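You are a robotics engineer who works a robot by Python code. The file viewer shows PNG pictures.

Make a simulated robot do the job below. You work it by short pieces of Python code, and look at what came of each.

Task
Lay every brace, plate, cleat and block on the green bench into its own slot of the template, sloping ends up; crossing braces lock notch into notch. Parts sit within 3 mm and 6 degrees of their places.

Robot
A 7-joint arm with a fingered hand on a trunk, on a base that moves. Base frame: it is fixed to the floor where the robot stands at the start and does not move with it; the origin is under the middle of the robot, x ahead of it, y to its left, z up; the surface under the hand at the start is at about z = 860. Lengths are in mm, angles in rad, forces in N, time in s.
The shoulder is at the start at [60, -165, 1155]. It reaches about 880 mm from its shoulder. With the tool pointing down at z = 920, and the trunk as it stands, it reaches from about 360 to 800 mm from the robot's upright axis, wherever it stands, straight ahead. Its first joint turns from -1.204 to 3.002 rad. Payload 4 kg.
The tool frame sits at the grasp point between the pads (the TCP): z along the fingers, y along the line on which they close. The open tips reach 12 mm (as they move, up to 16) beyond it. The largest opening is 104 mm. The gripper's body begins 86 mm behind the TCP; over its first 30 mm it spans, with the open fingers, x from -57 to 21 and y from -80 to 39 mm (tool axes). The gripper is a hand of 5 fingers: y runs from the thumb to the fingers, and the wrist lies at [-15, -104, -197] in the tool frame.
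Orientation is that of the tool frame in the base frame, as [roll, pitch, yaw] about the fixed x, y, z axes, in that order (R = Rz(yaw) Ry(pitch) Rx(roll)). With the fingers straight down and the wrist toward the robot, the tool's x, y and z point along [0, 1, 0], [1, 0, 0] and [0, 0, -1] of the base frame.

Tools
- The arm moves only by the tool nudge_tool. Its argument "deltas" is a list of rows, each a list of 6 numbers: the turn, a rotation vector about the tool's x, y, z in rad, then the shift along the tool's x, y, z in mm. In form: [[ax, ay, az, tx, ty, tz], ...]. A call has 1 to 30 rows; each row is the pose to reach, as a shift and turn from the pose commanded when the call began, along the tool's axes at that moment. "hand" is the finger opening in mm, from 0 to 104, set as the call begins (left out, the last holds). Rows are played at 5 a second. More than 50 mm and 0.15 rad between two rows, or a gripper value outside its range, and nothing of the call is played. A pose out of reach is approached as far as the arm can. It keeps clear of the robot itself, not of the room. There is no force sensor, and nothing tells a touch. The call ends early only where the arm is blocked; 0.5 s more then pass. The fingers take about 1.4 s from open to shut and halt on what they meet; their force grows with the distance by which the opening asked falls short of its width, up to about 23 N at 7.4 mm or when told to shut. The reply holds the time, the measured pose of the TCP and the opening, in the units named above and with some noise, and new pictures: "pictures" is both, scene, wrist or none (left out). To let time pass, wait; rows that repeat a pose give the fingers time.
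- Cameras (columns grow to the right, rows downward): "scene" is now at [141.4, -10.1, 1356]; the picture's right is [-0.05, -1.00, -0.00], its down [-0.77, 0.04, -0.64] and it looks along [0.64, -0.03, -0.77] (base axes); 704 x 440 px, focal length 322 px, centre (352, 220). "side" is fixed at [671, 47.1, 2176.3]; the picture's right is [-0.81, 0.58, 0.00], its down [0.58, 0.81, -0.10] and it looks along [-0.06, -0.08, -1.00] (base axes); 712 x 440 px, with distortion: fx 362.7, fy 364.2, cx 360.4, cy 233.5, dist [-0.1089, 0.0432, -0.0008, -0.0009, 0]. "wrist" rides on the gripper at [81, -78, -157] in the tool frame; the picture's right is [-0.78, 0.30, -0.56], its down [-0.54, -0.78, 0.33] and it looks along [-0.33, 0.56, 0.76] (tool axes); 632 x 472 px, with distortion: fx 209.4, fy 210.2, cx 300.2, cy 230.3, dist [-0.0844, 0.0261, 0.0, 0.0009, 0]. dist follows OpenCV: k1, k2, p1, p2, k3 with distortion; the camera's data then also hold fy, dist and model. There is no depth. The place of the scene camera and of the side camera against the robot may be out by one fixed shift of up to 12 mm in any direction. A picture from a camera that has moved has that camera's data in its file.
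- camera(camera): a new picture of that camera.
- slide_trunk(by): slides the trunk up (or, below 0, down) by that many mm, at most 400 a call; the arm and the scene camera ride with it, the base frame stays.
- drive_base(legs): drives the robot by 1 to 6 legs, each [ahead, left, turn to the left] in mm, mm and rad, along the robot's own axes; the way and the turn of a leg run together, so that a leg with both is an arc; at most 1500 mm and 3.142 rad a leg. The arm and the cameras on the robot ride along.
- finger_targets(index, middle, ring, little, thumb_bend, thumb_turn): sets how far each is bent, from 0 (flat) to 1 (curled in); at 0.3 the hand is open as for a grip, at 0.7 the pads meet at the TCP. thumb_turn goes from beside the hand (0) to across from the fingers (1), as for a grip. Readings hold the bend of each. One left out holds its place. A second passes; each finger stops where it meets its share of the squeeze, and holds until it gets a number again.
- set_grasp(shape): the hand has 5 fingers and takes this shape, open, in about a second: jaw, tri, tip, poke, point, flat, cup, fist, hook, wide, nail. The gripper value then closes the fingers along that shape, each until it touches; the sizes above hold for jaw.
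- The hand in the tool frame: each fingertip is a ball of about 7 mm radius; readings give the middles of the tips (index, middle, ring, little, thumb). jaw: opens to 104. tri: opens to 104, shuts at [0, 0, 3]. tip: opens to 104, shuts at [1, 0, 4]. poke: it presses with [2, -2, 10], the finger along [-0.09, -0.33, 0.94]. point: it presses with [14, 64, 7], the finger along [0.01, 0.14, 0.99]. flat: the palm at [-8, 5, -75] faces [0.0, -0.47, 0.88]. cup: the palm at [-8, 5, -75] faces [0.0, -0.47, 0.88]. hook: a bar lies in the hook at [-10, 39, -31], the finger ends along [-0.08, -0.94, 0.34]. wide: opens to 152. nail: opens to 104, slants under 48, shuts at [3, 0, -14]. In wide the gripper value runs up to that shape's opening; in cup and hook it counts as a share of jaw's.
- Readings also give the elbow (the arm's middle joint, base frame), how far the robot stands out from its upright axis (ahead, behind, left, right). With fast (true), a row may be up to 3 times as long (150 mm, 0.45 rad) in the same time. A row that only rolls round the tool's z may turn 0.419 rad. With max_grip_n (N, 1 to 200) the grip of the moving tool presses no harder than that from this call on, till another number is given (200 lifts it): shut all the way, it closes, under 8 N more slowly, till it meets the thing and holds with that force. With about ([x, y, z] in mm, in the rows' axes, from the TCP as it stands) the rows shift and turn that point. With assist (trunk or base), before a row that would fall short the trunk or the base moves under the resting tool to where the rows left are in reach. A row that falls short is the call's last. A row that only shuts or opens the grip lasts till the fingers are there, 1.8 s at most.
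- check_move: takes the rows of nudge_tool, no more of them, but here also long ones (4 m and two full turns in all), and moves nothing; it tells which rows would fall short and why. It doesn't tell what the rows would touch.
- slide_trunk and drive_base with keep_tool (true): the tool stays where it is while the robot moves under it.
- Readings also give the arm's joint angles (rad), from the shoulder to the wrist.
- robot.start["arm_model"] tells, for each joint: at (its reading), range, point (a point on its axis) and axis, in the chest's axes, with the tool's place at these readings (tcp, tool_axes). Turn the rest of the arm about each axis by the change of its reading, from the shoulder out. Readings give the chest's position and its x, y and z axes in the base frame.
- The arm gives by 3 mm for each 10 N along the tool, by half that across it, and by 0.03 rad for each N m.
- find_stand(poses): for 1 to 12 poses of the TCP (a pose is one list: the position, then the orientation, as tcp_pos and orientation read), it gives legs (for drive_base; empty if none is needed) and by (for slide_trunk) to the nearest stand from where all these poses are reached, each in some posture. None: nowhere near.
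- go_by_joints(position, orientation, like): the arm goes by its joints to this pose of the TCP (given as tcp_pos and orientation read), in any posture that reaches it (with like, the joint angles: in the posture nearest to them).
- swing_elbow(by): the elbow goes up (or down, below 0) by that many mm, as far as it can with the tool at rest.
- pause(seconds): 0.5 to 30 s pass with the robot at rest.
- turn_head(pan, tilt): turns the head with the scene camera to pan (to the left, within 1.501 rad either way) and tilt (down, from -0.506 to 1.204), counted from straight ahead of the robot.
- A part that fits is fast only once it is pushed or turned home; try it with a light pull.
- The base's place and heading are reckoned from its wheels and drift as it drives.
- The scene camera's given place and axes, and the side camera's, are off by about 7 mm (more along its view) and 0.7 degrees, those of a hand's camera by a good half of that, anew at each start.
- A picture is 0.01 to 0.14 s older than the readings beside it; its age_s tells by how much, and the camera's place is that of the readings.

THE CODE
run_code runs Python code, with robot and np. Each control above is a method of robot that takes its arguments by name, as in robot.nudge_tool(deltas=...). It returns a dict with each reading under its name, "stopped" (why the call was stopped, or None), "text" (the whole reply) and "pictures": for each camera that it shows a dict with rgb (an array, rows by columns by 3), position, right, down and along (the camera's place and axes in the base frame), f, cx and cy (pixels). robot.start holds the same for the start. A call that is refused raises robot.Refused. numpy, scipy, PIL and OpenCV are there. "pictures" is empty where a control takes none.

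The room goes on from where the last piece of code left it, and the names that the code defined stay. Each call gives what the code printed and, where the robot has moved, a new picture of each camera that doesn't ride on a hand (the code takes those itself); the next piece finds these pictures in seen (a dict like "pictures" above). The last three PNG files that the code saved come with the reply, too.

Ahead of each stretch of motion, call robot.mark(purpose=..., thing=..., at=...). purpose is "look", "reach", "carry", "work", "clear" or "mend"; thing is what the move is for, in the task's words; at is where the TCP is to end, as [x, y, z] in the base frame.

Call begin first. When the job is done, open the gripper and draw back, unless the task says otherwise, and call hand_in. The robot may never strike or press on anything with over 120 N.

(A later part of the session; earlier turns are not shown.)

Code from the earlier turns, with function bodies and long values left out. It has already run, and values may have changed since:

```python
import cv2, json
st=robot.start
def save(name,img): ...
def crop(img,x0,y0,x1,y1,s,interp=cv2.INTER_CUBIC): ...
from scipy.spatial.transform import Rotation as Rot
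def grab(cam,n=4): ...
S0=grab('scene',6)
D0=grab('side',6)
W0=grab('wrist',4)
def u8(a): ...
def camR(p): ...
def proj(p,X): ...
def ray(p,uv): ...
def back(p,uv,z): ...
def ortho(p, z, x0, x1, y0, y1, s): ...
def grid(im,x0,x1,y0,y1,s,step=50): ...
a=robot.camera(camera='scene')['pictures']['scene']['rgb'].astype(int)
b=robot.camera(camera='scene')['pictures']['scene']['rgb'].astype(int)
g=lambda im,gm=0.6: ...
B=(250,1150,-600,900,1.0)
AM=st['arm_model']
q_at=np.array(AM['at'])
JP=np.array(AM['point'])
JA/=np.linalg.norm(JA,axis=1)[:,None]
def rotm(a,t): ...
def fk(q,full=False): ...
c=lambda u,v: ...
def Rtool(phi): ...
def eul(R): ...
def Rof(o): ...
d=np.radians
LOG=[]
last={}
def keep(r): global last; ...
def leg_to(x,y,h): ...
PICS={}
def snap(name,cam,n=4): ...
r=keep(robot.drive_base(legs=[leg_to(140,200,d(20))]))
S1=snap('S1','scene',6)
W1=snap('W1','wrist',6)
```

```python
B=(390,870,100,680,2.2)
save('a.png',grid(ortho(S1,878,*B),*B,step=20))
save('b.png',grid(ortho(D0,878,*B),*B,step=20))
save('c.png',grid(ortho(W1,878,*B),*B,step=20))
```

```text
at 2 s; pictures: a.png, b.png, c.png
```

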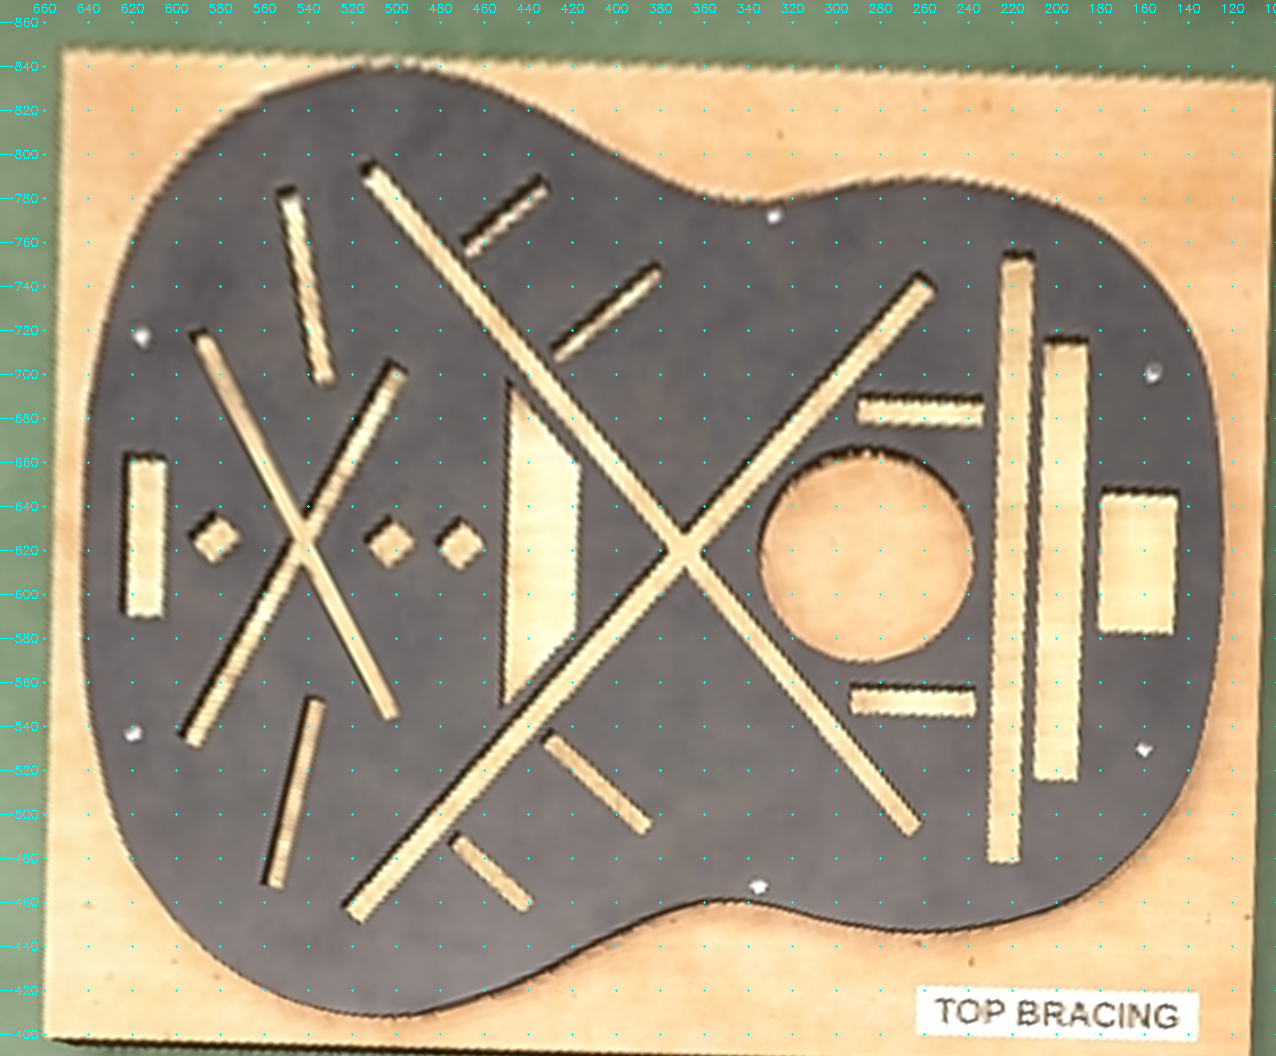

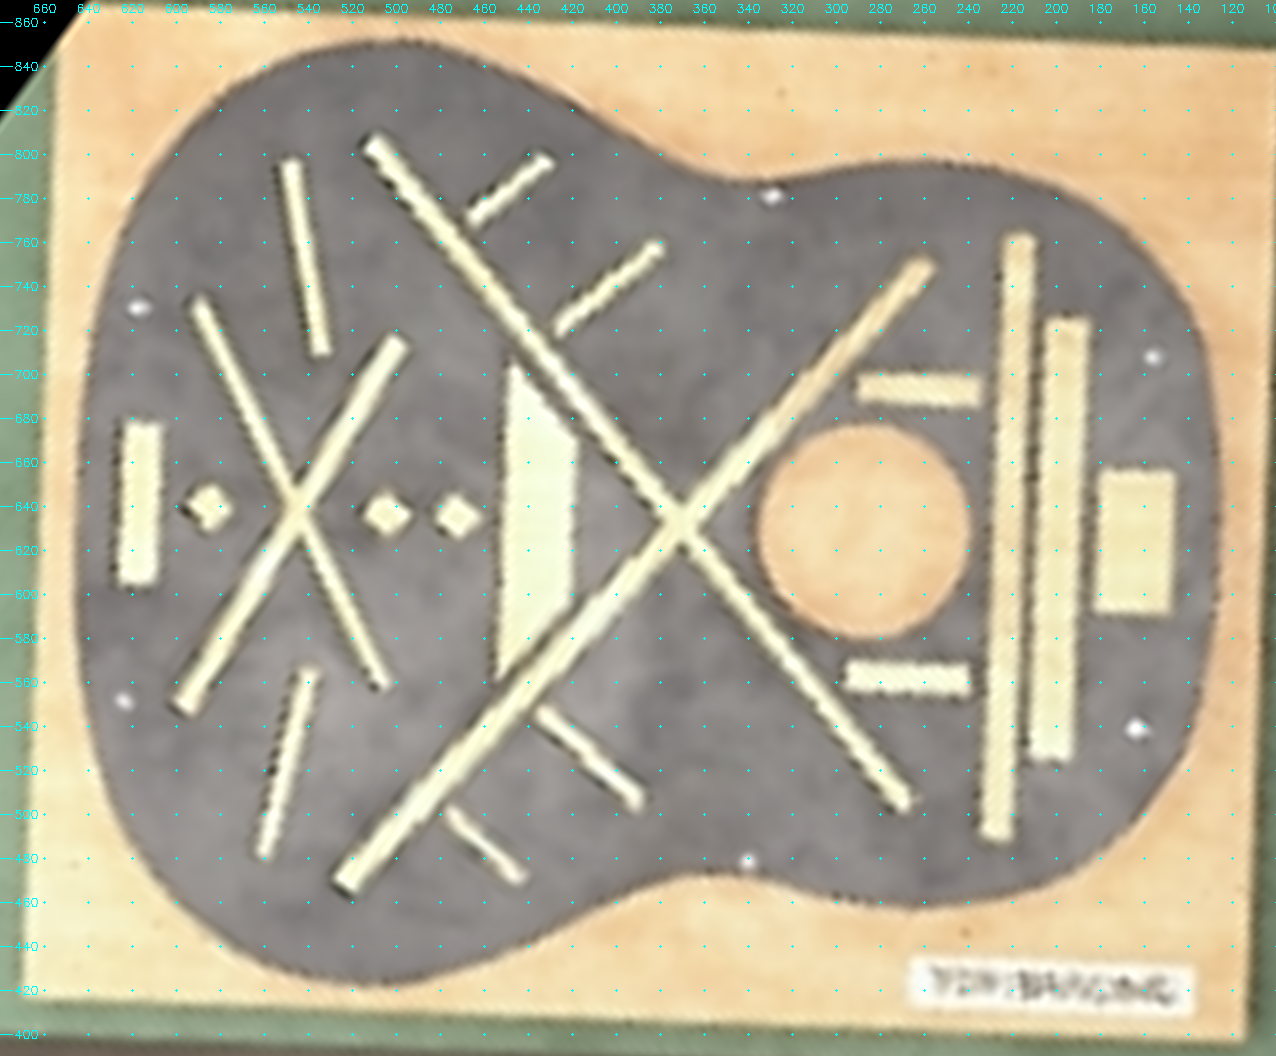

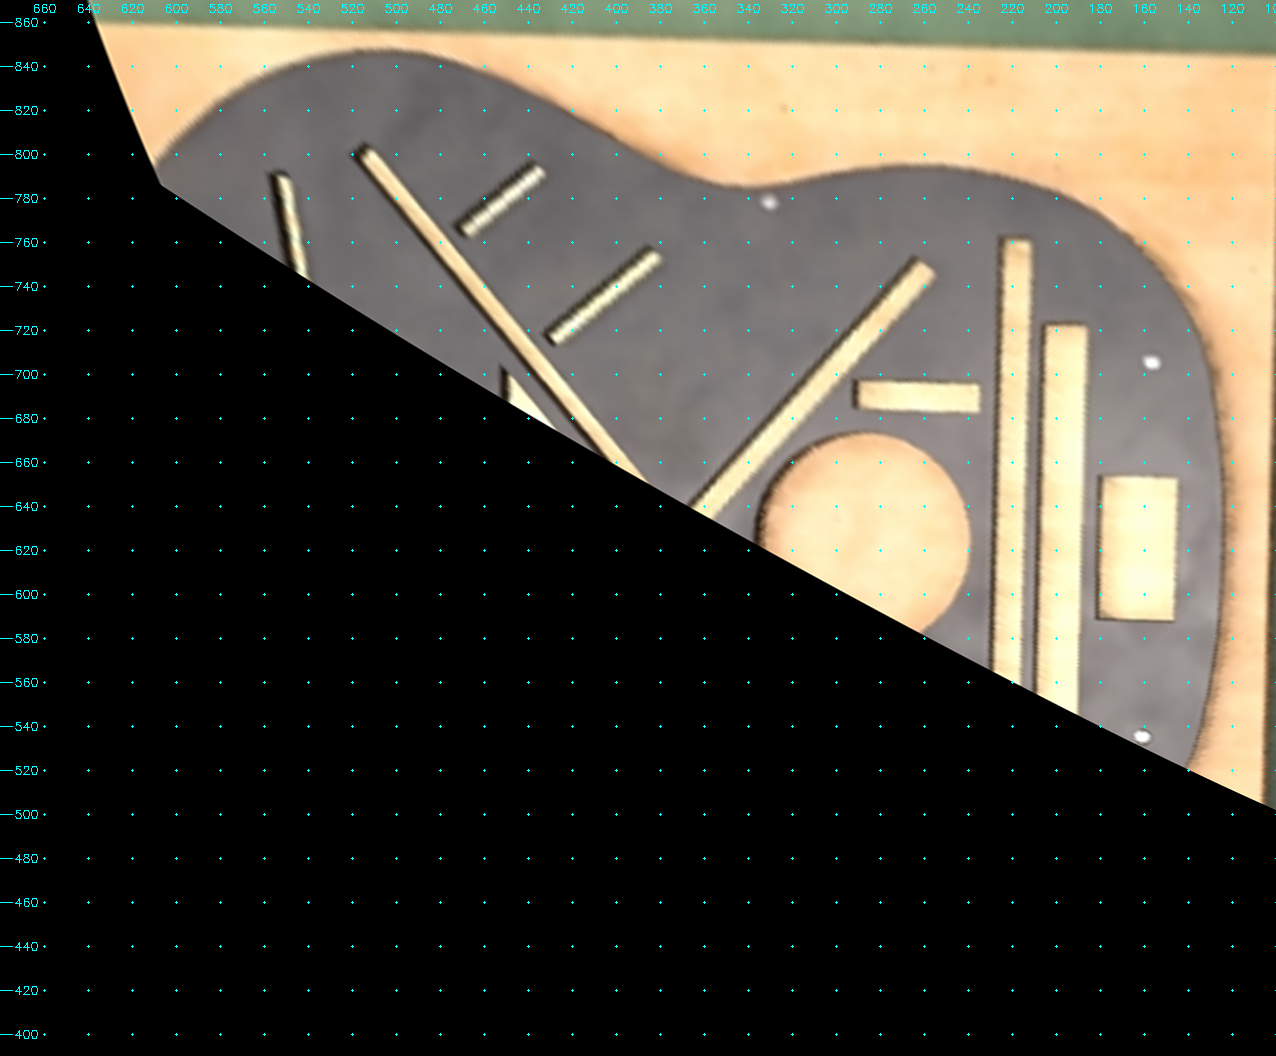

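```python
def zoom(p,X,hw,hh,s):
    u,v=proj(p,X); u=int(round(u)); v=int(round(v)); im=cv2.copyMakeBorder(u8(p['rgb']),200,200,200,200,cv2.BORDER_CONSTANT)
    u=int(np.clip(u,-200+hw,im.shape[1]-200-hw)); v=int(np.clip(v,-200+hh,im.shape[0]-200-hh))
    return cv2.resize(im[200+v-hh:200+v+hh,200+u-hw:200+u+hw],None,fx=s,fy=s,interpolation=cv2.INTER_LANCZOS4)
def tile(ims,nc):
    while len(ims)%nc: ims=ims+[np.zeros_like(ims[0])]
    return np.vstack([np.hstack(ims[i:i+nc]) for i in range(0,len(ims),nc)])
pts=dict(XAn=(983,272,865),xan=(858,-103,865),XBn=(748,-404,865),xbn=(580,-337,865))
save('a.png',tile([zoom(p,X,20,14,9) for X in pts.values() for p in(S0,S1,W0,W1)],4))
pts=dict(f1=(708,-166,865),sh2=(607,-130,865),tone1=(489,-194,865),c1=(402,-149,862))
save('b.png',tile([zoom(p,X,30,21,6) for X in pts.values() for p in(S0,S1,W0,W1)],4))
pts=dict(a=(728,-280,875),b=(952,22,865),c=(1000,-140,865),d=(995,-425,900))
save('c.png',tile([zoom(p,X,45,32,4) for X in pts.values() for p in(S0,S1,W0,W1)],4))
```

```text
at 2 s; pictures: a.png, b.png, c.png
```

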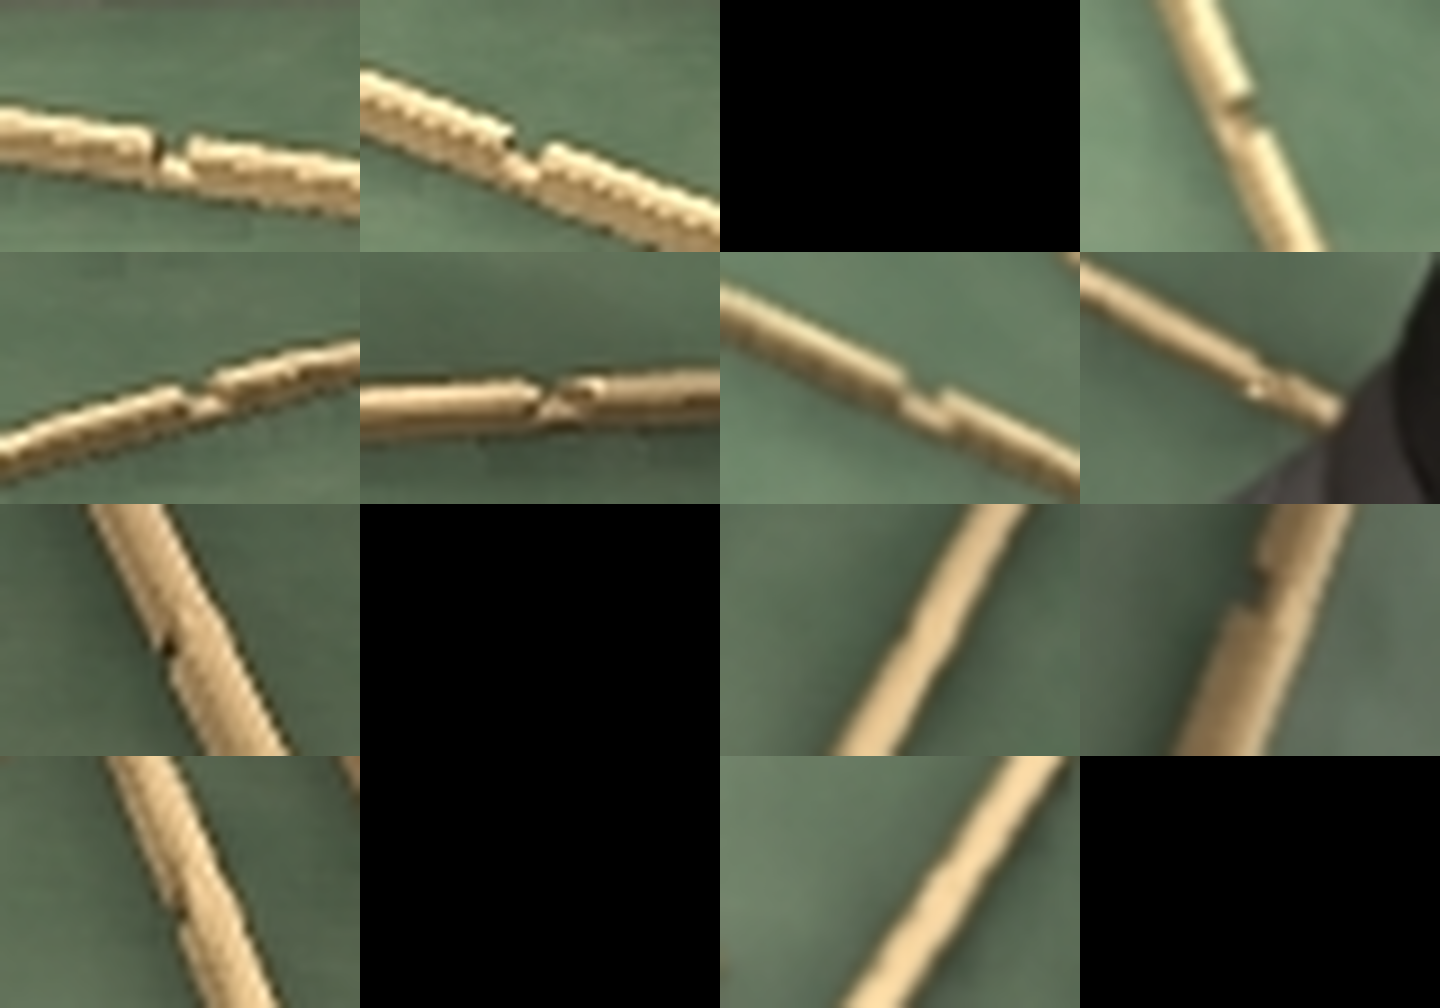

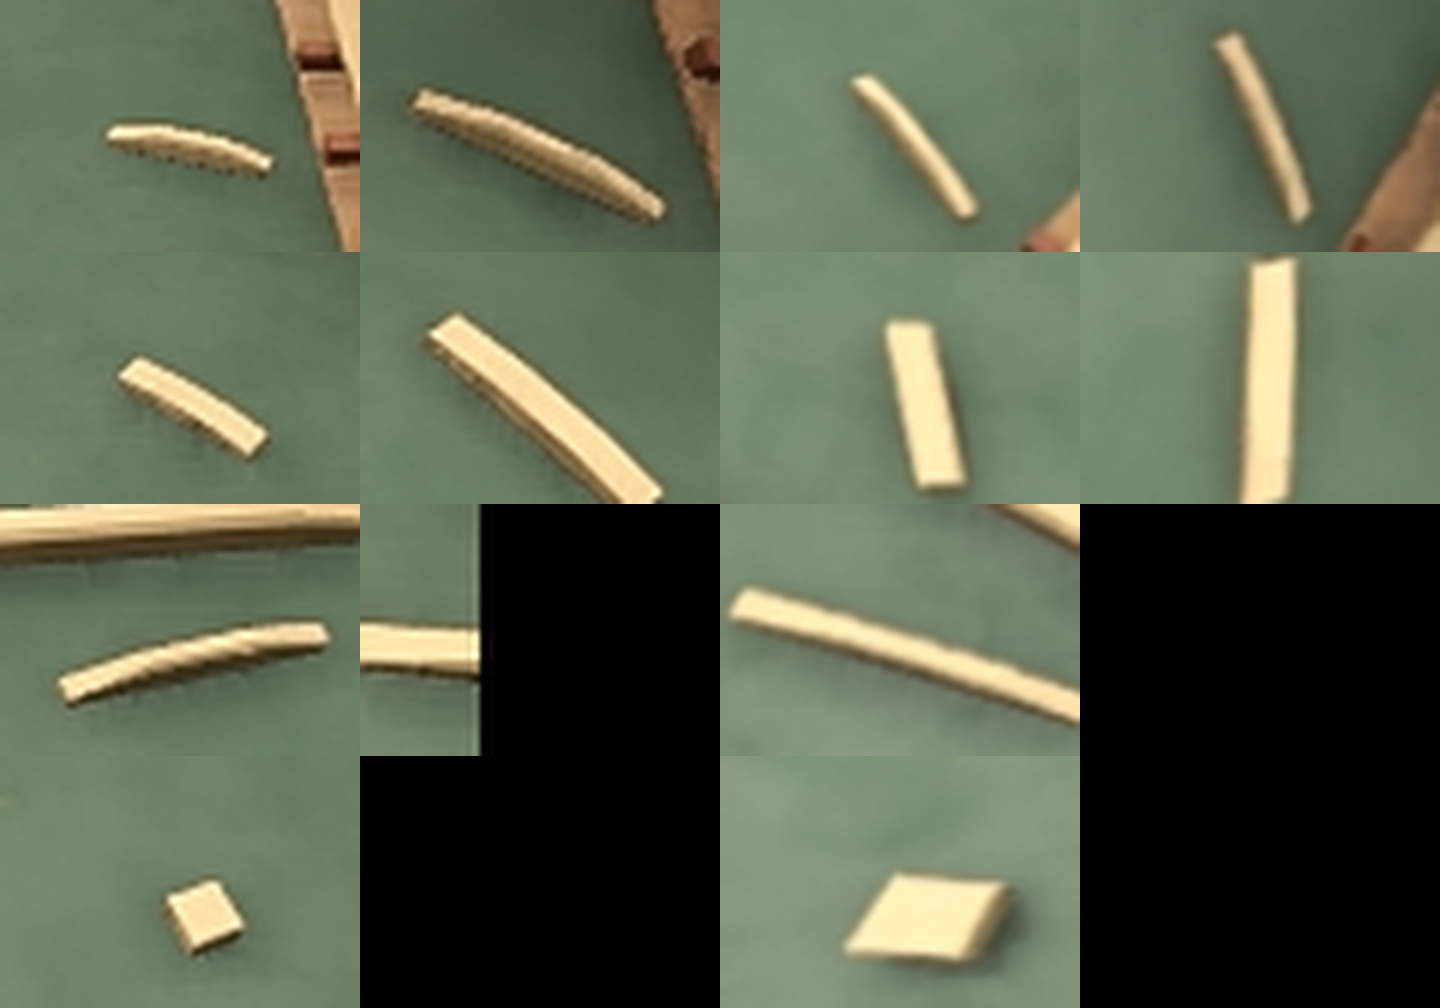

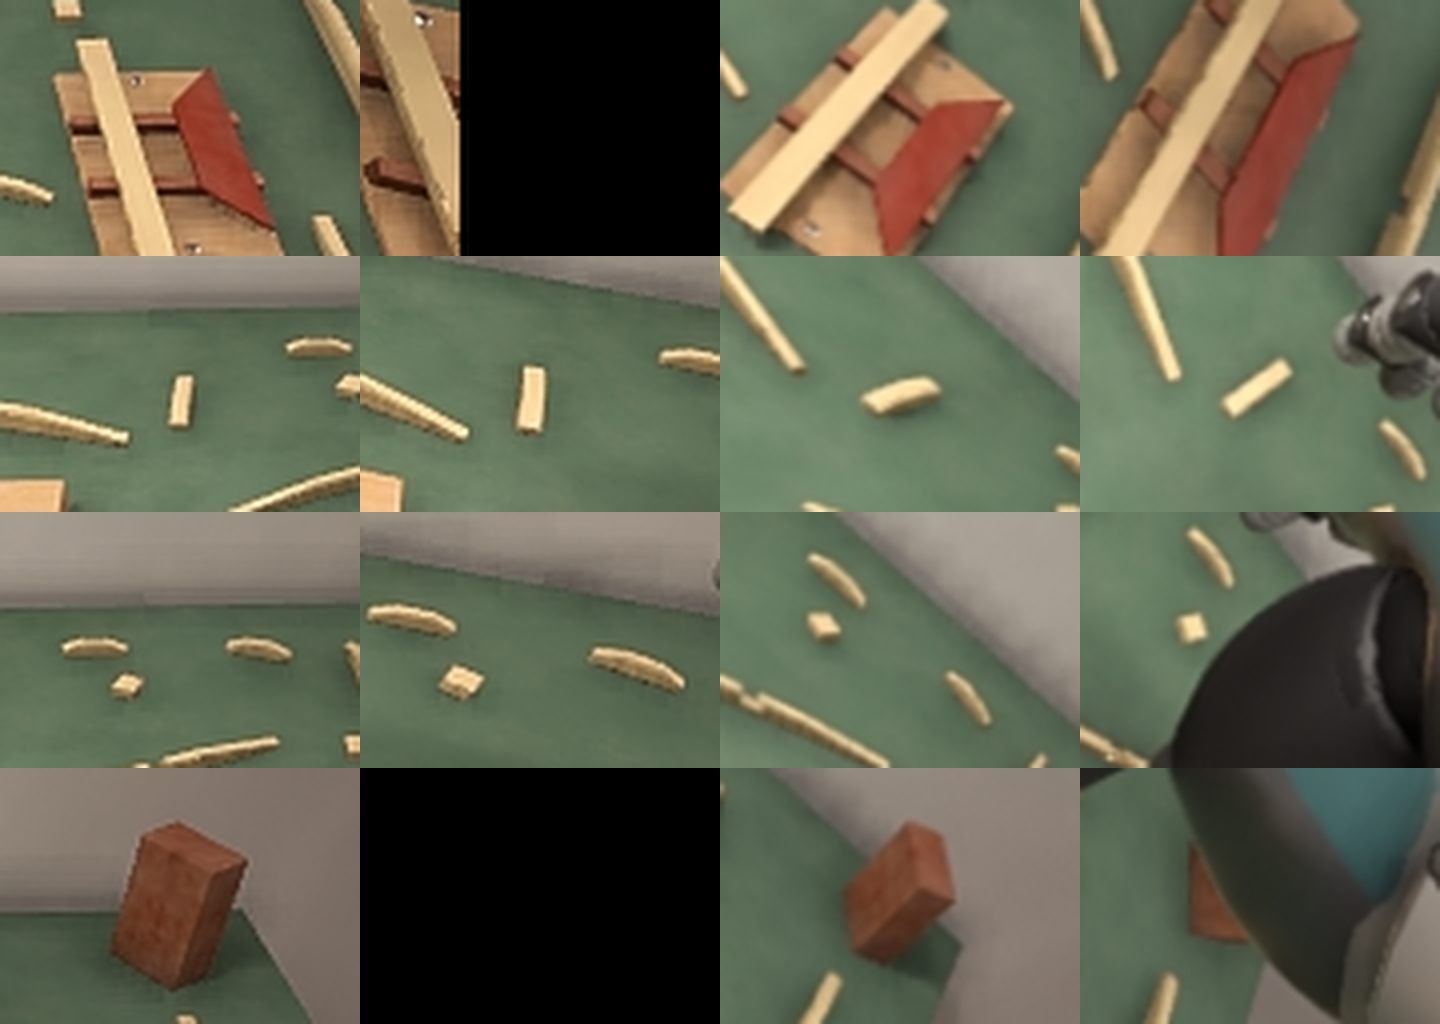

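```python
src=r'''
import numpy as np, cv2
from scipy.spatial import ConvexHull
from scipy.ndimage import map_coordinates, gaussian_filter1d
def rv(v):
    return cv2.Rodrigues(np.asarray(v,float))[0]
def Rz(t): c,s=np.cos(t),np.sin(t); return np.array([[c,-s,0],[s,c,0],[0,0,1.]])
def setp(n,v,sig,mean=None):
    P[n]=np.array(v,float); PRI[n]=(np.array(v if mean is None else mean,float),np.broadcast_to(np.array(sig,float),P[n].shape).copy())
def stanceT(s):
    a=P['st%d'%s]; R=rv([a[3],a[4],a[2]]); c=np.array([630.,200,860]); return R,c-R@c+np.array([a[0],a[1],a[5]])
def picdeps(k):
    p=PICS[k]; return ['m_'+p['cam'],'p_'+k,'b_'+p['cam']]+([] if p['cam']=='side' else ['st%d'%p['st']])
def toolT(k):
    p=PICS[k]; e=P['p_'+k]; Rs,ts=stanceT(p['st'])
    return Rs@rv(e[3:])@p['Rt'], Rs@(p['pt']+e[:3])+ts
def campose(k):
    p=PICS[k]; R=p['R0']; m=P['m_'+p['cam']]; e=P['p_'+k]
    pos=p['position']+R.T@m[:3]; R=rv(m[3:6])@R
    c=p['pt'] if p['cam']=='wrist' else pos
    Re=rv(e[3:]); pos=c+Re@(pos-c)+e[:3]; R=R@Re.T
    if p['cam']!='side':
        Rs,ts=stanceT(p['st']); pos=Rs@pos+ts; R=R@Rs.T
    return R,pos
def cam(k):
    p=dict(PICS[k]); R,pos=campose(k); m=P['m_'+p['cam']]
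    p.update(position=pos,right=R[0],down=R[1],along=R[2],cx=p['cx']-.5+m[7],cy=p['cy']-.5+m[8],f=p['f']*(1+m[6]),fy=p.get('fy',p['f'])*(1+m[6])); return p
def prj(k,X,cp=None):
    p=PICS[k]; R,pos=cp or campose(k); m=P['m_'+p['cam']]
    c=(X-pos)@R.T; zz=np.maximum(c[...,2],1); x=c[...,0]/zz; y=c[...,1]/zz
    if 'dist' in p:
        k1,k2,p1,p2,k3=p['dist']; r2=x*x+y*y; f=1+k1*r2+k2*r2*r2
        x,y=x*f+2*p1*x*y+p2*(r2+2*x*x), y*f+p1*(r2+2*y*y)+2*p2*x*y
    return np.stack([p['f']*(1+m[6])*x+p['cx']-.5+m[7],p.get('fy',p['f'])*(1+m[6])*y+p['cy']-.5+m[8]],-1)
def addpic(k,st):
    p=PICS[k]; p['st']=st; p['R0']=camR(p); p['Rt']=Rof(p['read']['orientation']); p['pt']=np.array(p['read']['tcp_pos'])
    setp('p_'+k,np.zeros(6),{'wrist':[.4]*3+[.002]*3,'scene':[.6]*3+[.002]*3,'side':[.01]*3+[1e-5]*3}[p['cam']])
    im=p['rgb'].astype(np.float32); p['lum']=(im[...,0]+im[...,1])/2
    gm=(im[...,1]>im[...,0]+8)&(im[...,1]>im[...,2]+10)
    kk=np.median(im[...,0][gm]/im[...,1][gm]) if gm.sum()>500 else .82
    p['chr']=im[...,0]-kk*im[...,1]
# ---- objects
def slot_poly(n):
    a=P['s_'+n]; L,w=a[3]/2,a[4]/2
    if n=='bridge': q=np.array([[-L,-w],[L,-w],[a[5]/2,w],[-a[5]/2,w]])
    else: q=np.array([[-L,-w],[L,-w],[L,w],[-L,w]])
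    return q@Rz(a[2])[:2,:2].T+a[:2]
def slot_V(n):
    q=slot_poly(n); z=P['tz']; return np.vstack([np.c_[q,np.full(4,z[0])],np.c_[q,np.full(4,z[0]+z[1])]])
def part_local(n):
    kd,sh=PARTS[n]; a=P['h_'+sh]; L,w,H=a[0]/2,a[1]/2,a[2]
    if kd=='box': return np.array([[x,y,z] for z in(0,H) for x,y in((-L,-w),(L,-w),(L,w),(-L,w))])
    if kd=='trap': return np.array([[x,y,z] for z in(0,H) for x,y in((-L,-w),(L,-w),(a[3]/2,w),(-a[3]/2,w))])
    he,sl,ch=a[3],a[4],a[5]; V=[]
    for s in(-1,1):
        for y in(-w,w): V+=[[s*L,y,0],[s*L,y,he],[s*(L-sl*(H-ch-he)/(H-he)),y,H-ch],[s*(L-sl),y-np.sign(y)*ch*CHK,H]]
    return np.array(V)
CHK=0.7
def part_T(o):
    a=P['o_'+o]; return Rz(a[2])@rv([a[4],a[5],0]),np.array([a[0],a[1],P['bz'][0]+a[3]])
def obj_V(o,k=None):
    if o[0]=='s': return slot_V(o[1])
    n=o[1].split('@')[0]
    if o[0]=='p': R,t=part_T(o[1]); return part_local(n)@R.T+t
    a=P['g_'+o[1]]; Rt,pt=toolT(k); return (part_local(n)@(rv(a[3:])@GR0[o[1]]).T+a[:3])@Rt.T+pt
def objdeps(o):
    if o[0]=='s': return ['s_'+o[1],'tz']
    h='h_'+PARTS[o[1].split('@')[0]][1]
    return ['o_'+o[1],h,'bz'] if o[0]=='p' else ['g_'+o[1],h]
def edges_of(k,o):
    V=obj_V(o,k); R,pos=campose(k)
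    if (((V-pos)@R[2])<20).all(): return V,[]
    if o[0]=='s':
        E=[]
        for i in range(4):
            j=(i+1)%4; t=V[j]-V[i]; no=np.array([t[1],-t[0],0])
            E.append((i,j) if no@(pos-V[i])<0 else (i+4,j+4))
        return V,E
    dirs=V-pos; ax=(V.mean(0)-pos); ax/=np.linalg.norm(ax); b1=np.cross(ax,[.3,.9,.1]); b1/=np.linalg.norm(b1); b2=np.cross(ax,b1)
    den=dirs@ax
    if den.min()<5: return V,[]
    h=ConvexHull(np.c_[dirs@b1/den,dirs@b2/den]).vertices
    return V,[(h[i],h[(i+1)%len(h)]) for i in range(len(h))]
def measure(k,o,rng=2.5,step=2.0,mode=None):
    p=PICS[k]; V,E=edges_of(k,o); cp=campose(k); R,pos=cp; Hh,Ww=p['lum'].shape; out=[]
    mode=mode or ('slot' if o[0]=='s' else 'green')
    C=V.mean(0)
    for i,j in E:
        s0=np.linspace(0,1,41); X=V[i]+s0[:,None]*(V[j]-V[i]); cc=(X-pos)@R.T
        ok=(cc[:,2]>20)&(np.hypot(cc[:,0],cc[:,1])<2.1*cc[:,2])
        if ok.sum()<2: continue
        s0=s0[ok]; uv=prj(k,X[ok],cp); ar=np.r_[0,np.cumsum(np.linalg.norm(np.diff(uv,axis=0),axis=1))]
        if ar[-1]<2.5: continue
        mg=min(1.8,ar[-1]/2); n=max(1,int((ar[-1]-2*mg)/step)+1); s=np.interp(np.linspace(mg,ar[-1]-mg,n) if n>1 else [ar[-1]/2],ar,s0)
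        X=V[i]+s[:,None]*(V[j]-V[i]); uv=prj(k,X,cp); t=prj(k,X+1e-3*(V[j]-V[i]),cp)-uv; t/=np.linalg.norm(t,axis=1)[:,None]
        nn=np.c_[t[:,1],-t[:,0]]
        if o[0]=='s': e=V[j]-V[i]; din=-np.array([e[1],-e[0],0])
        else: din=C-X
        din=din/np.linalg.norm(din,axis=-1,keepdims=True)
        nn*=-np.sign(((prj(k,X+.3*din,cp)-uv)*nn).sum(1))[:,None]
        ok=(uv[:,0]>5)&(uv[:,0]<Ww-6)&(uv[:,1]>5)&(uv[:,1]<Hh-6)
        if not ok.any(): continue
        s,uv,t,nn=s[ok],uv[ok],t[ok],nn[ok]
        ds=np.arange(-rng-3,rng+3.01,.25)
        G=uv[:,None,None,:]+ds[None,:,None,None]*nn[:,None,None,:]+np.array([-.7,0,.7])[None,None,:,None]*t[:,None,None,:]
        gx=G[...,0].reshape(len(s),-1).astype(np.float32); gy=G[...,1].reshape(len(s),-1).astype(np.float32)
        smp=lambda im:cv2.remap(im,gx,gy,cv2.INTER_CUBIC,borderMode=cv2.BORDER_REPLICATE).reshape(len(s),len(ds),3,*im.shape[2:]).mean(2)
        pr=smp((p['chr'] if mode=='green' else p['lum']).astype(np.float32)); col=smp(p['rgb'].astype(np.float32))
        g=-gaussian_filter1d(pr,2.0,axis=1,order=1)*4
        gi=np.where(np.abs(ds)<=rng,g*np.exp(-.5*(ds/(1.5*rng))**2),-1e9).argmax(1); a=np.arange(len(s))
        for _ in range(3): gi=np.clip(gi+(g[a,gi+1]>g[a,gi]).astype(int)-(g[a,gi-1]>g[a,gi]).astype(int),10,len(ds)-11)
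        den=g[a,gi-1]-2*g[a,gi]+g[a,gi+1]; off=ds[gi]+.25*np.clip(.5*(g[a,gi-1]-g[a,gi+1])/np.minimum(den,-1e-6),-1,1)
        ci=col[a,gi-5]; co=col[a,gi+9]
        if mode=='slot': ok=(g[a,gi]>25)&(ci[:,0]>150)&(ci[:,0]>ci[:,2]+15)&(co[:,0]<165)&(np.abs(co[:,0]-co[:,2])<25)
        elif mode=='green': ok=(g[a,gi]>7)&(ci[:,0]>ci[:,1])&(ci[:,0]>ci[:,2]+18)&(co[:,1]>co[:,0]+3)&(co[:,1]>co[:,2]+6)
        else: ok=(g[a,gi]>12)&(ci[:,0]>ci[:,2]+18)
        ok&=np.abs(off)<rng+.3
        if ok.any(): out.append(np.c_[np.full(ok.sum(),i),np.full(ok.sum(),j),s[ok],(uv+off[:,None]*nn)[ok],nn[ok]])
    if out: MEAS[(k,o)]=np.vstack(out)
    else: MEAS.pop((k,o),None)
    return MEAS.get((k,o))
def resid(k,o,cp=None):
    m=MEAS[(k,o)]; V=obj_V(o,k); X=V[m[:,0].astype(int)]*(1-m[:,2:3])+V[m[:,1].astype(int)]*m[:,2:3]
    return ((prj(k,X,cp)-m[:,3:5])*m[:,5:7]).sum(1)+P['b_'+PICS[k]['cam']][0 if o[0]=='s' else 1]
SIG=dict(wrist=.45,scene=.6,side=.9)
def solve(free=None,keys=None,it=3,c=.5,verbose=False):
    global COV,IDX
    keys=[q for q in (keys if keys is not None else MEAS) if q in MEAS]
    used=[]
    for k,o in keys: used+=picdeps(k)+objdeps(o)
    ex=[e for e in EXTRA.values() if free is None or any(n in free for n in e[0])]
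    for e in ex: used+=e[0]
    names=[n for n in dict.fromkeys(used) if free is None or n in free]
    IDX={}; N=0
    for n in names: IDX[n]=N; N+=len(P[n])
    for _ in range(it):
        H=np.zeros((N,N)); g=np.zeros(N)
        def acc(fun,deps,wf):
            r=fun(); cols=[];J=[]
            for n in deps:
                if n not in IDX: continue
                for i in range(len(P[n])):
                    if PRI[n][1][i]<1e-7: continue
                    v=P[n][i]; P[n][i]=v+1e-5; J.append((fun()-r)/1e-5); P[n][i]=v; cols.append(IDX[n]+i)
            if not cols: return
            J=np.array(J); w=wf(r); H[np.ix_(cols,cols)]+=(J*w)@J.T; g[cols]+=(J*w)@r
        for k,o in keys:
            sg=SIG[PICS[k]['cam']]; acc(lambda:resid(k,o),picdeps(k)+objdeps(o),lambda r:1/(1+(r/c)**2)/sg**2)
        for deps,fun in ex: acc(fun,deps,lambda r:np.ones_like(r))
        for n in names:
            sl=np.arange(IDX[n],IDX[n]+len(P[n])); w=1/np.maximum(PRI[n][1],1e-8)**2; H[sl,sl]+=w; g[sl]+=w*(P[n]-PRI[n][0])
        D=1/np.sqrt(np.diag(H)); Hs=H*D*D[:,None]; dx=-D*np.linalg.solve(Hs,D*g)
        for n in names: P[n]+=dx[IDX[n]:IDX[n]+len(P[n])]
    COV=np.linalg.inv(Hs)*D*D[:,None]
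    if verbose: report(keys)
def sd(n): return np.sqrt(np.diag(COV)[IDX[n]:IDX[n]+len(P[n])])
def report(keys=None):
    by={}
    for k,o in (keys or MEAS):
        if (k,o) in MEAS: by.setdefault((k,o[0]),[]).append(resid(k,o))
    print('; '.join('%s/%s n%d %.2f'%(k,t,len(np.concatenate(v)),1.48*np.median(np.abs(np.concatenate(v)))) for (k,t),v in by.items()))
def overlay(k,objs,box=None,s=2,pts=True,allE=False):
    p=PICS[k]; Hh,Ww=p['lum'].shape; x0,y0,x1,y1=box or (0,0,Ww,Hh)
    im=cv2.copyMakeBorder(u8(p['rgb']),300,300,300,300,cv2.BORDER_CONSTANT)
    im=cv2.resize(im[300+y0:300+y1,300+x0:300+x1],None,fx=s,fy=s,interpolation=cv2.INTER_CUBIC); R,pos=campose(k)
    f=lambda uv:np.round(((uv-[x0,y0]+.5)*s-.5)*16).astype(np.int32)
    for o in objs:
        V,E=edges_of(k,o)
        for i,j in E:
            X=V[i]+np.linspace(0,1,20)[:,None]*(V[j]-V[i]); cc=(X-pos)@R.T; X=X[(cc[:,2]>20)&(np.hypot(cc[:,0],cc[:,1])<2.1*cc[:,2])]
            if len(X)>1: cv2.polylines(im,[f(prj(k,X))],False,(255,0,0) if o[0]=='s' else (0,0,255),1,cv2.LINE_AA,4)
        if pts and (k,o) in MEAS:
            for q in f(MEAS[(k,o)][:,3:5]): cv2.circle(im,tuple(int(a) for a in q),16,(0,255,255),-1,cv2.LINE_AA,4)
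    return im
def boxat(k,X,hw,hh):
    u,v=np.round(prj(k,np.array(X,float))).astype(int); Hh,Ww=PICS[k]['lum'].shape
    u=int(np.clip(u,-300+hw,Ww+300-hw)); v=int(np.clip(v,-300+hh,Hh+300-hh)); return (u-hw,v-hh,u+hw,v+hh)
'''
open('vis.py','w').write(src); exec(src)
P={};PRI={};MEAS={};EXTRA={};GR0={}
setp('st0',np.zeros(6),1e-9); setp('st1',np.zeros(6),[10,10,.03,.002,.002,1])
setp('m_wrist',np.zeros(9),[3,3,4,.006,.006,.006,.002,.5,.5]); setp('m_scene',np.zeros(9),[9,9,10,.012,.012,.012,.002,.5,.5]); setp('m_side',np.zeros(9),[9,9,10,.012,.012,.012,.002,.5,.5])
for c_ in('wrist','scene','side'): setp('b_'+c_,[0,0],.1)
for k in('S0','D0','W0'): addpic(k,0)
for k in('S1','W1'): addpic(k,1)
px=lambda c,r:np.array([870-r/2.2-3,680-c/2.2])
def seg(a,b,w,ex=None):
    a=px(*a);b=px(*b); v=b-a; return [*(a+b)/2,np.arctan2(v[1],v[0]),np.linalg.norm(v),w]+([ex] if ex else [])
SL=dict(X1=seg((371,143),(908,806),9.5),X2=seg((926,260),(341,891),12),x1=seg((198,300),(384,689),8),x2=seg((399,339),(181,711),10),
 T=seg((1020,234),(996,841),13.5),pops=seg((1068,318),(1050,762),20),neck=seg((1137,470),(1132,613),34),tail=seg((143,422),(137,585),18),
 shF=seg((858,386),(980,391),13.5),shN=seg((847,676),(970,680),13.5),toneF=seg((290,160),(322,355),8),toneN=seg((309,669),(263,856),8),
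 fsF=seg((468,219),(549,157),7.5),flF=seg((555,331),(661,244),7.5),fsN=seg((445,810),(524,882),7.5),flN=seg((539,709),(642,803),7.5),
 bridge=seg((546,358),(535,684),34,76),c1=seg((198,498),(221,521),15),c2=seg((375,502),(398,526),15),c3=seg((445,505),(468,529),15))
# bridge: short side toward -y
SL['bridge'][2]=np.arctan2(*(px(535,684)-px(546,358))[::-1])
for n,v in SL.items(): setp('s_'+n,v,[10,10,.1,5,3]+([5] if n=='bridge' else []))
setp('tz',[876,4],[10,2]); setp('bz',[860],3)
SO=[('s',n) for n in SL]
save('a.png',overlay('S1',SO,(160,130,500,360),4)); save('b.png',overlay('W1',SO,(0,0,260,400),3));save('c.png',overlay('S0',SO,(0,120,300,310),4))
```

```text
at 2 s; pictures: a.png, b.png, c.png
```

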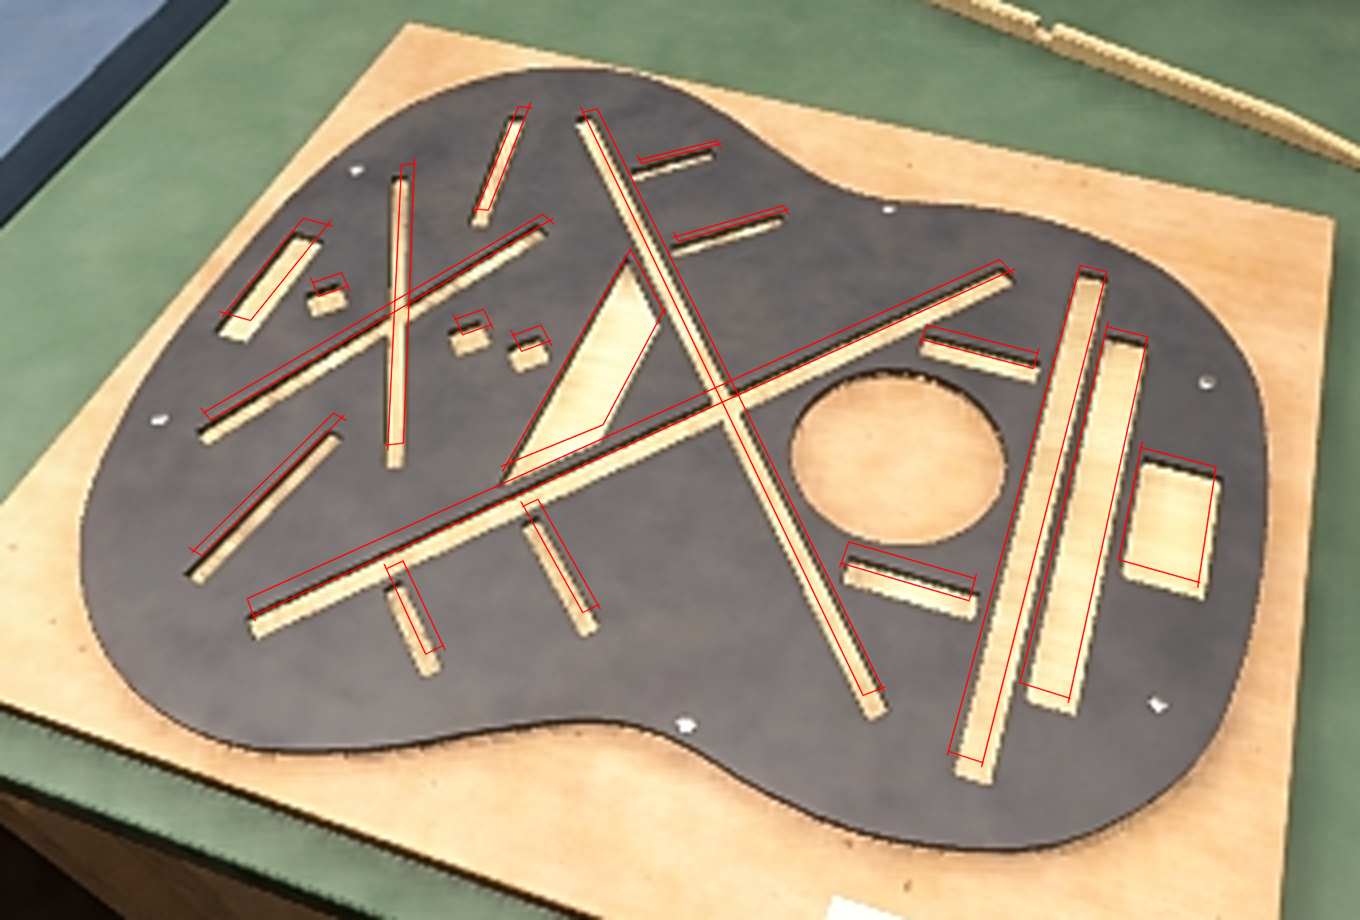

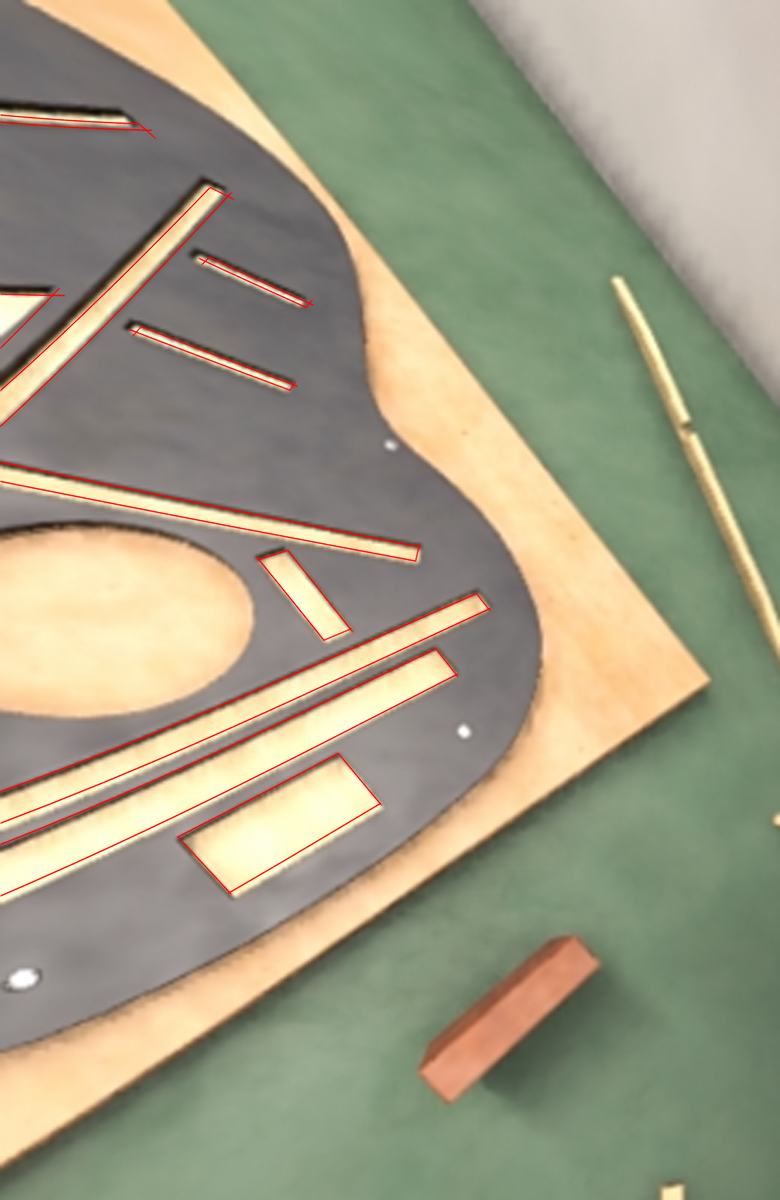

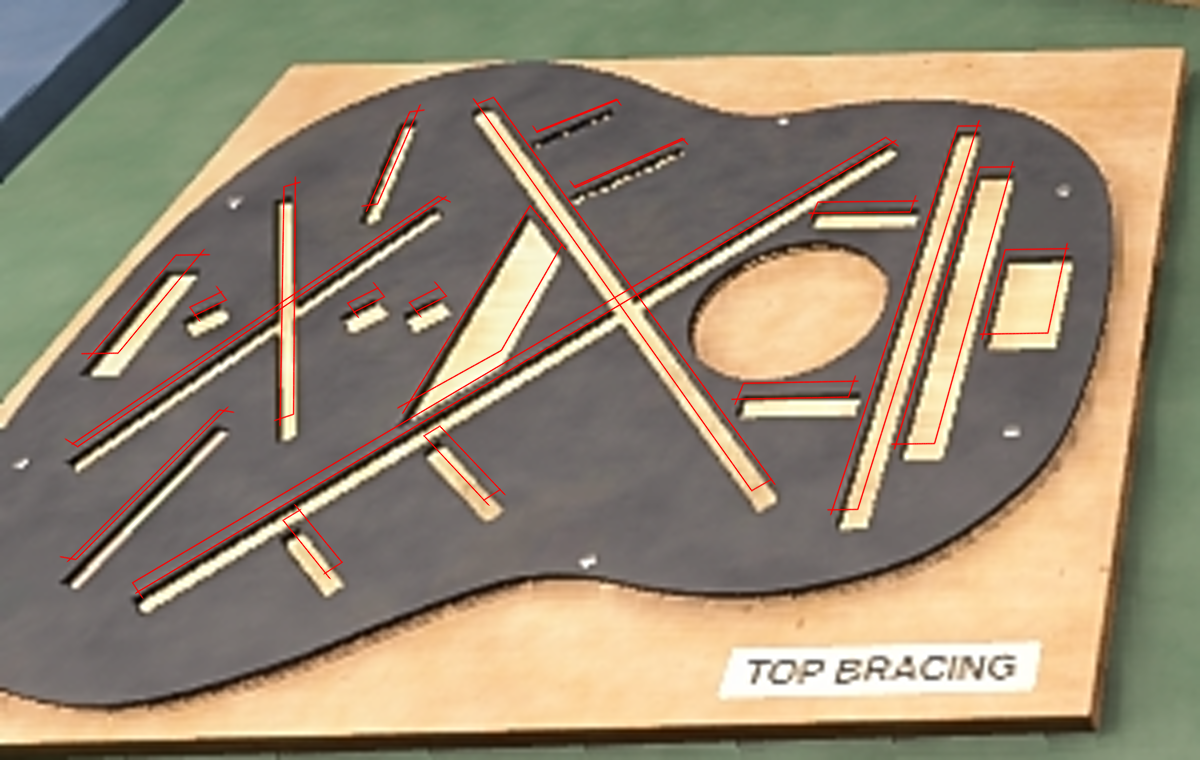

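```python
PARTS={}
def addpart(n,kind,sh,a,b,shape=None,dz=0,sz=1e-9):
    PARTS[n]=(kind,sh); a=np.array(a,float)-[4,0]; b=np.array(b,float)-[4,0]; v=b-a
    setp('o_'+n,[*(a+b)/2,np.arctan2(v[1],v[0]),dz,0,0],[15,15,.2,sz,1e-9,1e-9])
    if shape is not None:
        sg={'box':[3,3,3],'trap':[5,3,1,5],'brace':[3,2,3,1,.15*shape[0],1]}[kind]; setp('h_'+sh,shape,sg)
addpart('XA','brace','XA',(911,60),(1033,428),[387,8,15,3,80,2])
addpart('XB','brace','XB',(527,-394),(915,-412),[387,8,15,3,80,2])
addpart('xa','brace','xa',(889,-188),(823,-8),[191,6.5,11,3,45,1.5])
addpart('xb','brace','xb',(478,-332),(671,-343),[191,6.5,11,3,45,1.5])
addpart('T','brace','T',(542,-303),(538,-29),[272,12,15,3,70,2])
addpart('tone1','brace','tone',(497,-237),(481,-151),[86,6.5,10,3,28,1.5]); addpart('tone2','brace','tone',(917,-265),(1005,-264))
addpart('f1','brace','fl',(697,-195),(720,-138),[60,6,9,3,20,1.5]); addpart('f2','brace','fl',(400,-408),(430,-353))
addpart('f3','brace','fs',(1012,-100),(1016,-53),[45,6,9,3,15,1.5]); addpart('f4','brace','fs',(994,-218),(1010,-174))
addpart('sh1','brace','sh',(924,25),(980,20),[55,12,6,3,18,.01]); addpart('sh2','brace','sh',(587,-151),(627,-110)); PRI['h_sh'][1][5]=1e-9
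addpart('k1','box','k',(402-5,-149-2),(402+5,-149+2),[14,14,5]); addpart('k2','box','k',(872,-242),(882,-242)); addpart('k3','box','k',(962-5,-97+2),(962+5,-97-2))
addpart('tail','box','tail',(600,28),(670,26),[70,17,95]); addpart('neck','box','neck',(973,-435),(1027,-405),[62,32,95]); PRI['h_tail'][1][2]=10;PRI['h_neck'][1][2]=10
addpart('pops','box','pops',(629,-235),(826,-243),[197,18,3],dz=16,sz=6)
addpart('bridge','trap','bridge',(652,-288),(794,-295),[142,32,3,76],dz=16,sz=6)
PO=[('p',n) for n in PARTS]
P['m_scene'][4]=0; P['m_scene'][3]=-0.010
for rng in (6,4,2.5,2):
    for k in('S0','S1','W1','D0'):
        for o in SO: measure(k,o,rng if k[0]=='S' else min(rng,2.5))
    solve(free=['m_scene','m_wrist','m_side','st1','tz'] if rng>3 else None,c=rng/3,verbose=True)
for n in('m_scene','m_wrist','m_side','st1','tz'): print(n,P[n])
save('a.png',overlay('S0',PO,(170,50,620,310),3,0)); save('b.png',overlay('W0',PO,(0,0,350,380),3,0));save('c.png',overlay('W1',PO,(100,70,420,472),3,0))
```

```text
S0/s n973 0.24; S1/s n1118 0.24; W1/s n818 0.25; D0/s n545 0.16
S0/s n1000 0.24; S1/s n1144 0.25; W1/s n822 0.25; D0/s n548 0.16
S0/s n1001 0.11; S1/s n1143 0.09; W1/s n821 0.09; D0/s n549 0.12
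S0/s n993 0.10; S1/s n1144 0.09; W1/s n820 0.09; D0/s n538 0.11
m_scene [-1.614 -7.149  1.071  0.002 -0.002 -0.004 -0.     0.019 -0.043]
m_wrist [-1.595 -1.065  0.594  0.003 -0.    -0.    -0.     0.124  0.064]
m_side [-0.054 -0.765 -5.681 -0.004  0.002  0.005 -0.     0.     0.014]
st1 [ 0.719 -1.565 -0.003 -0.     0.    -0.014]
tz [874.213   3.845]
at 2 s; pictures: a.png, b.png, c.png
```

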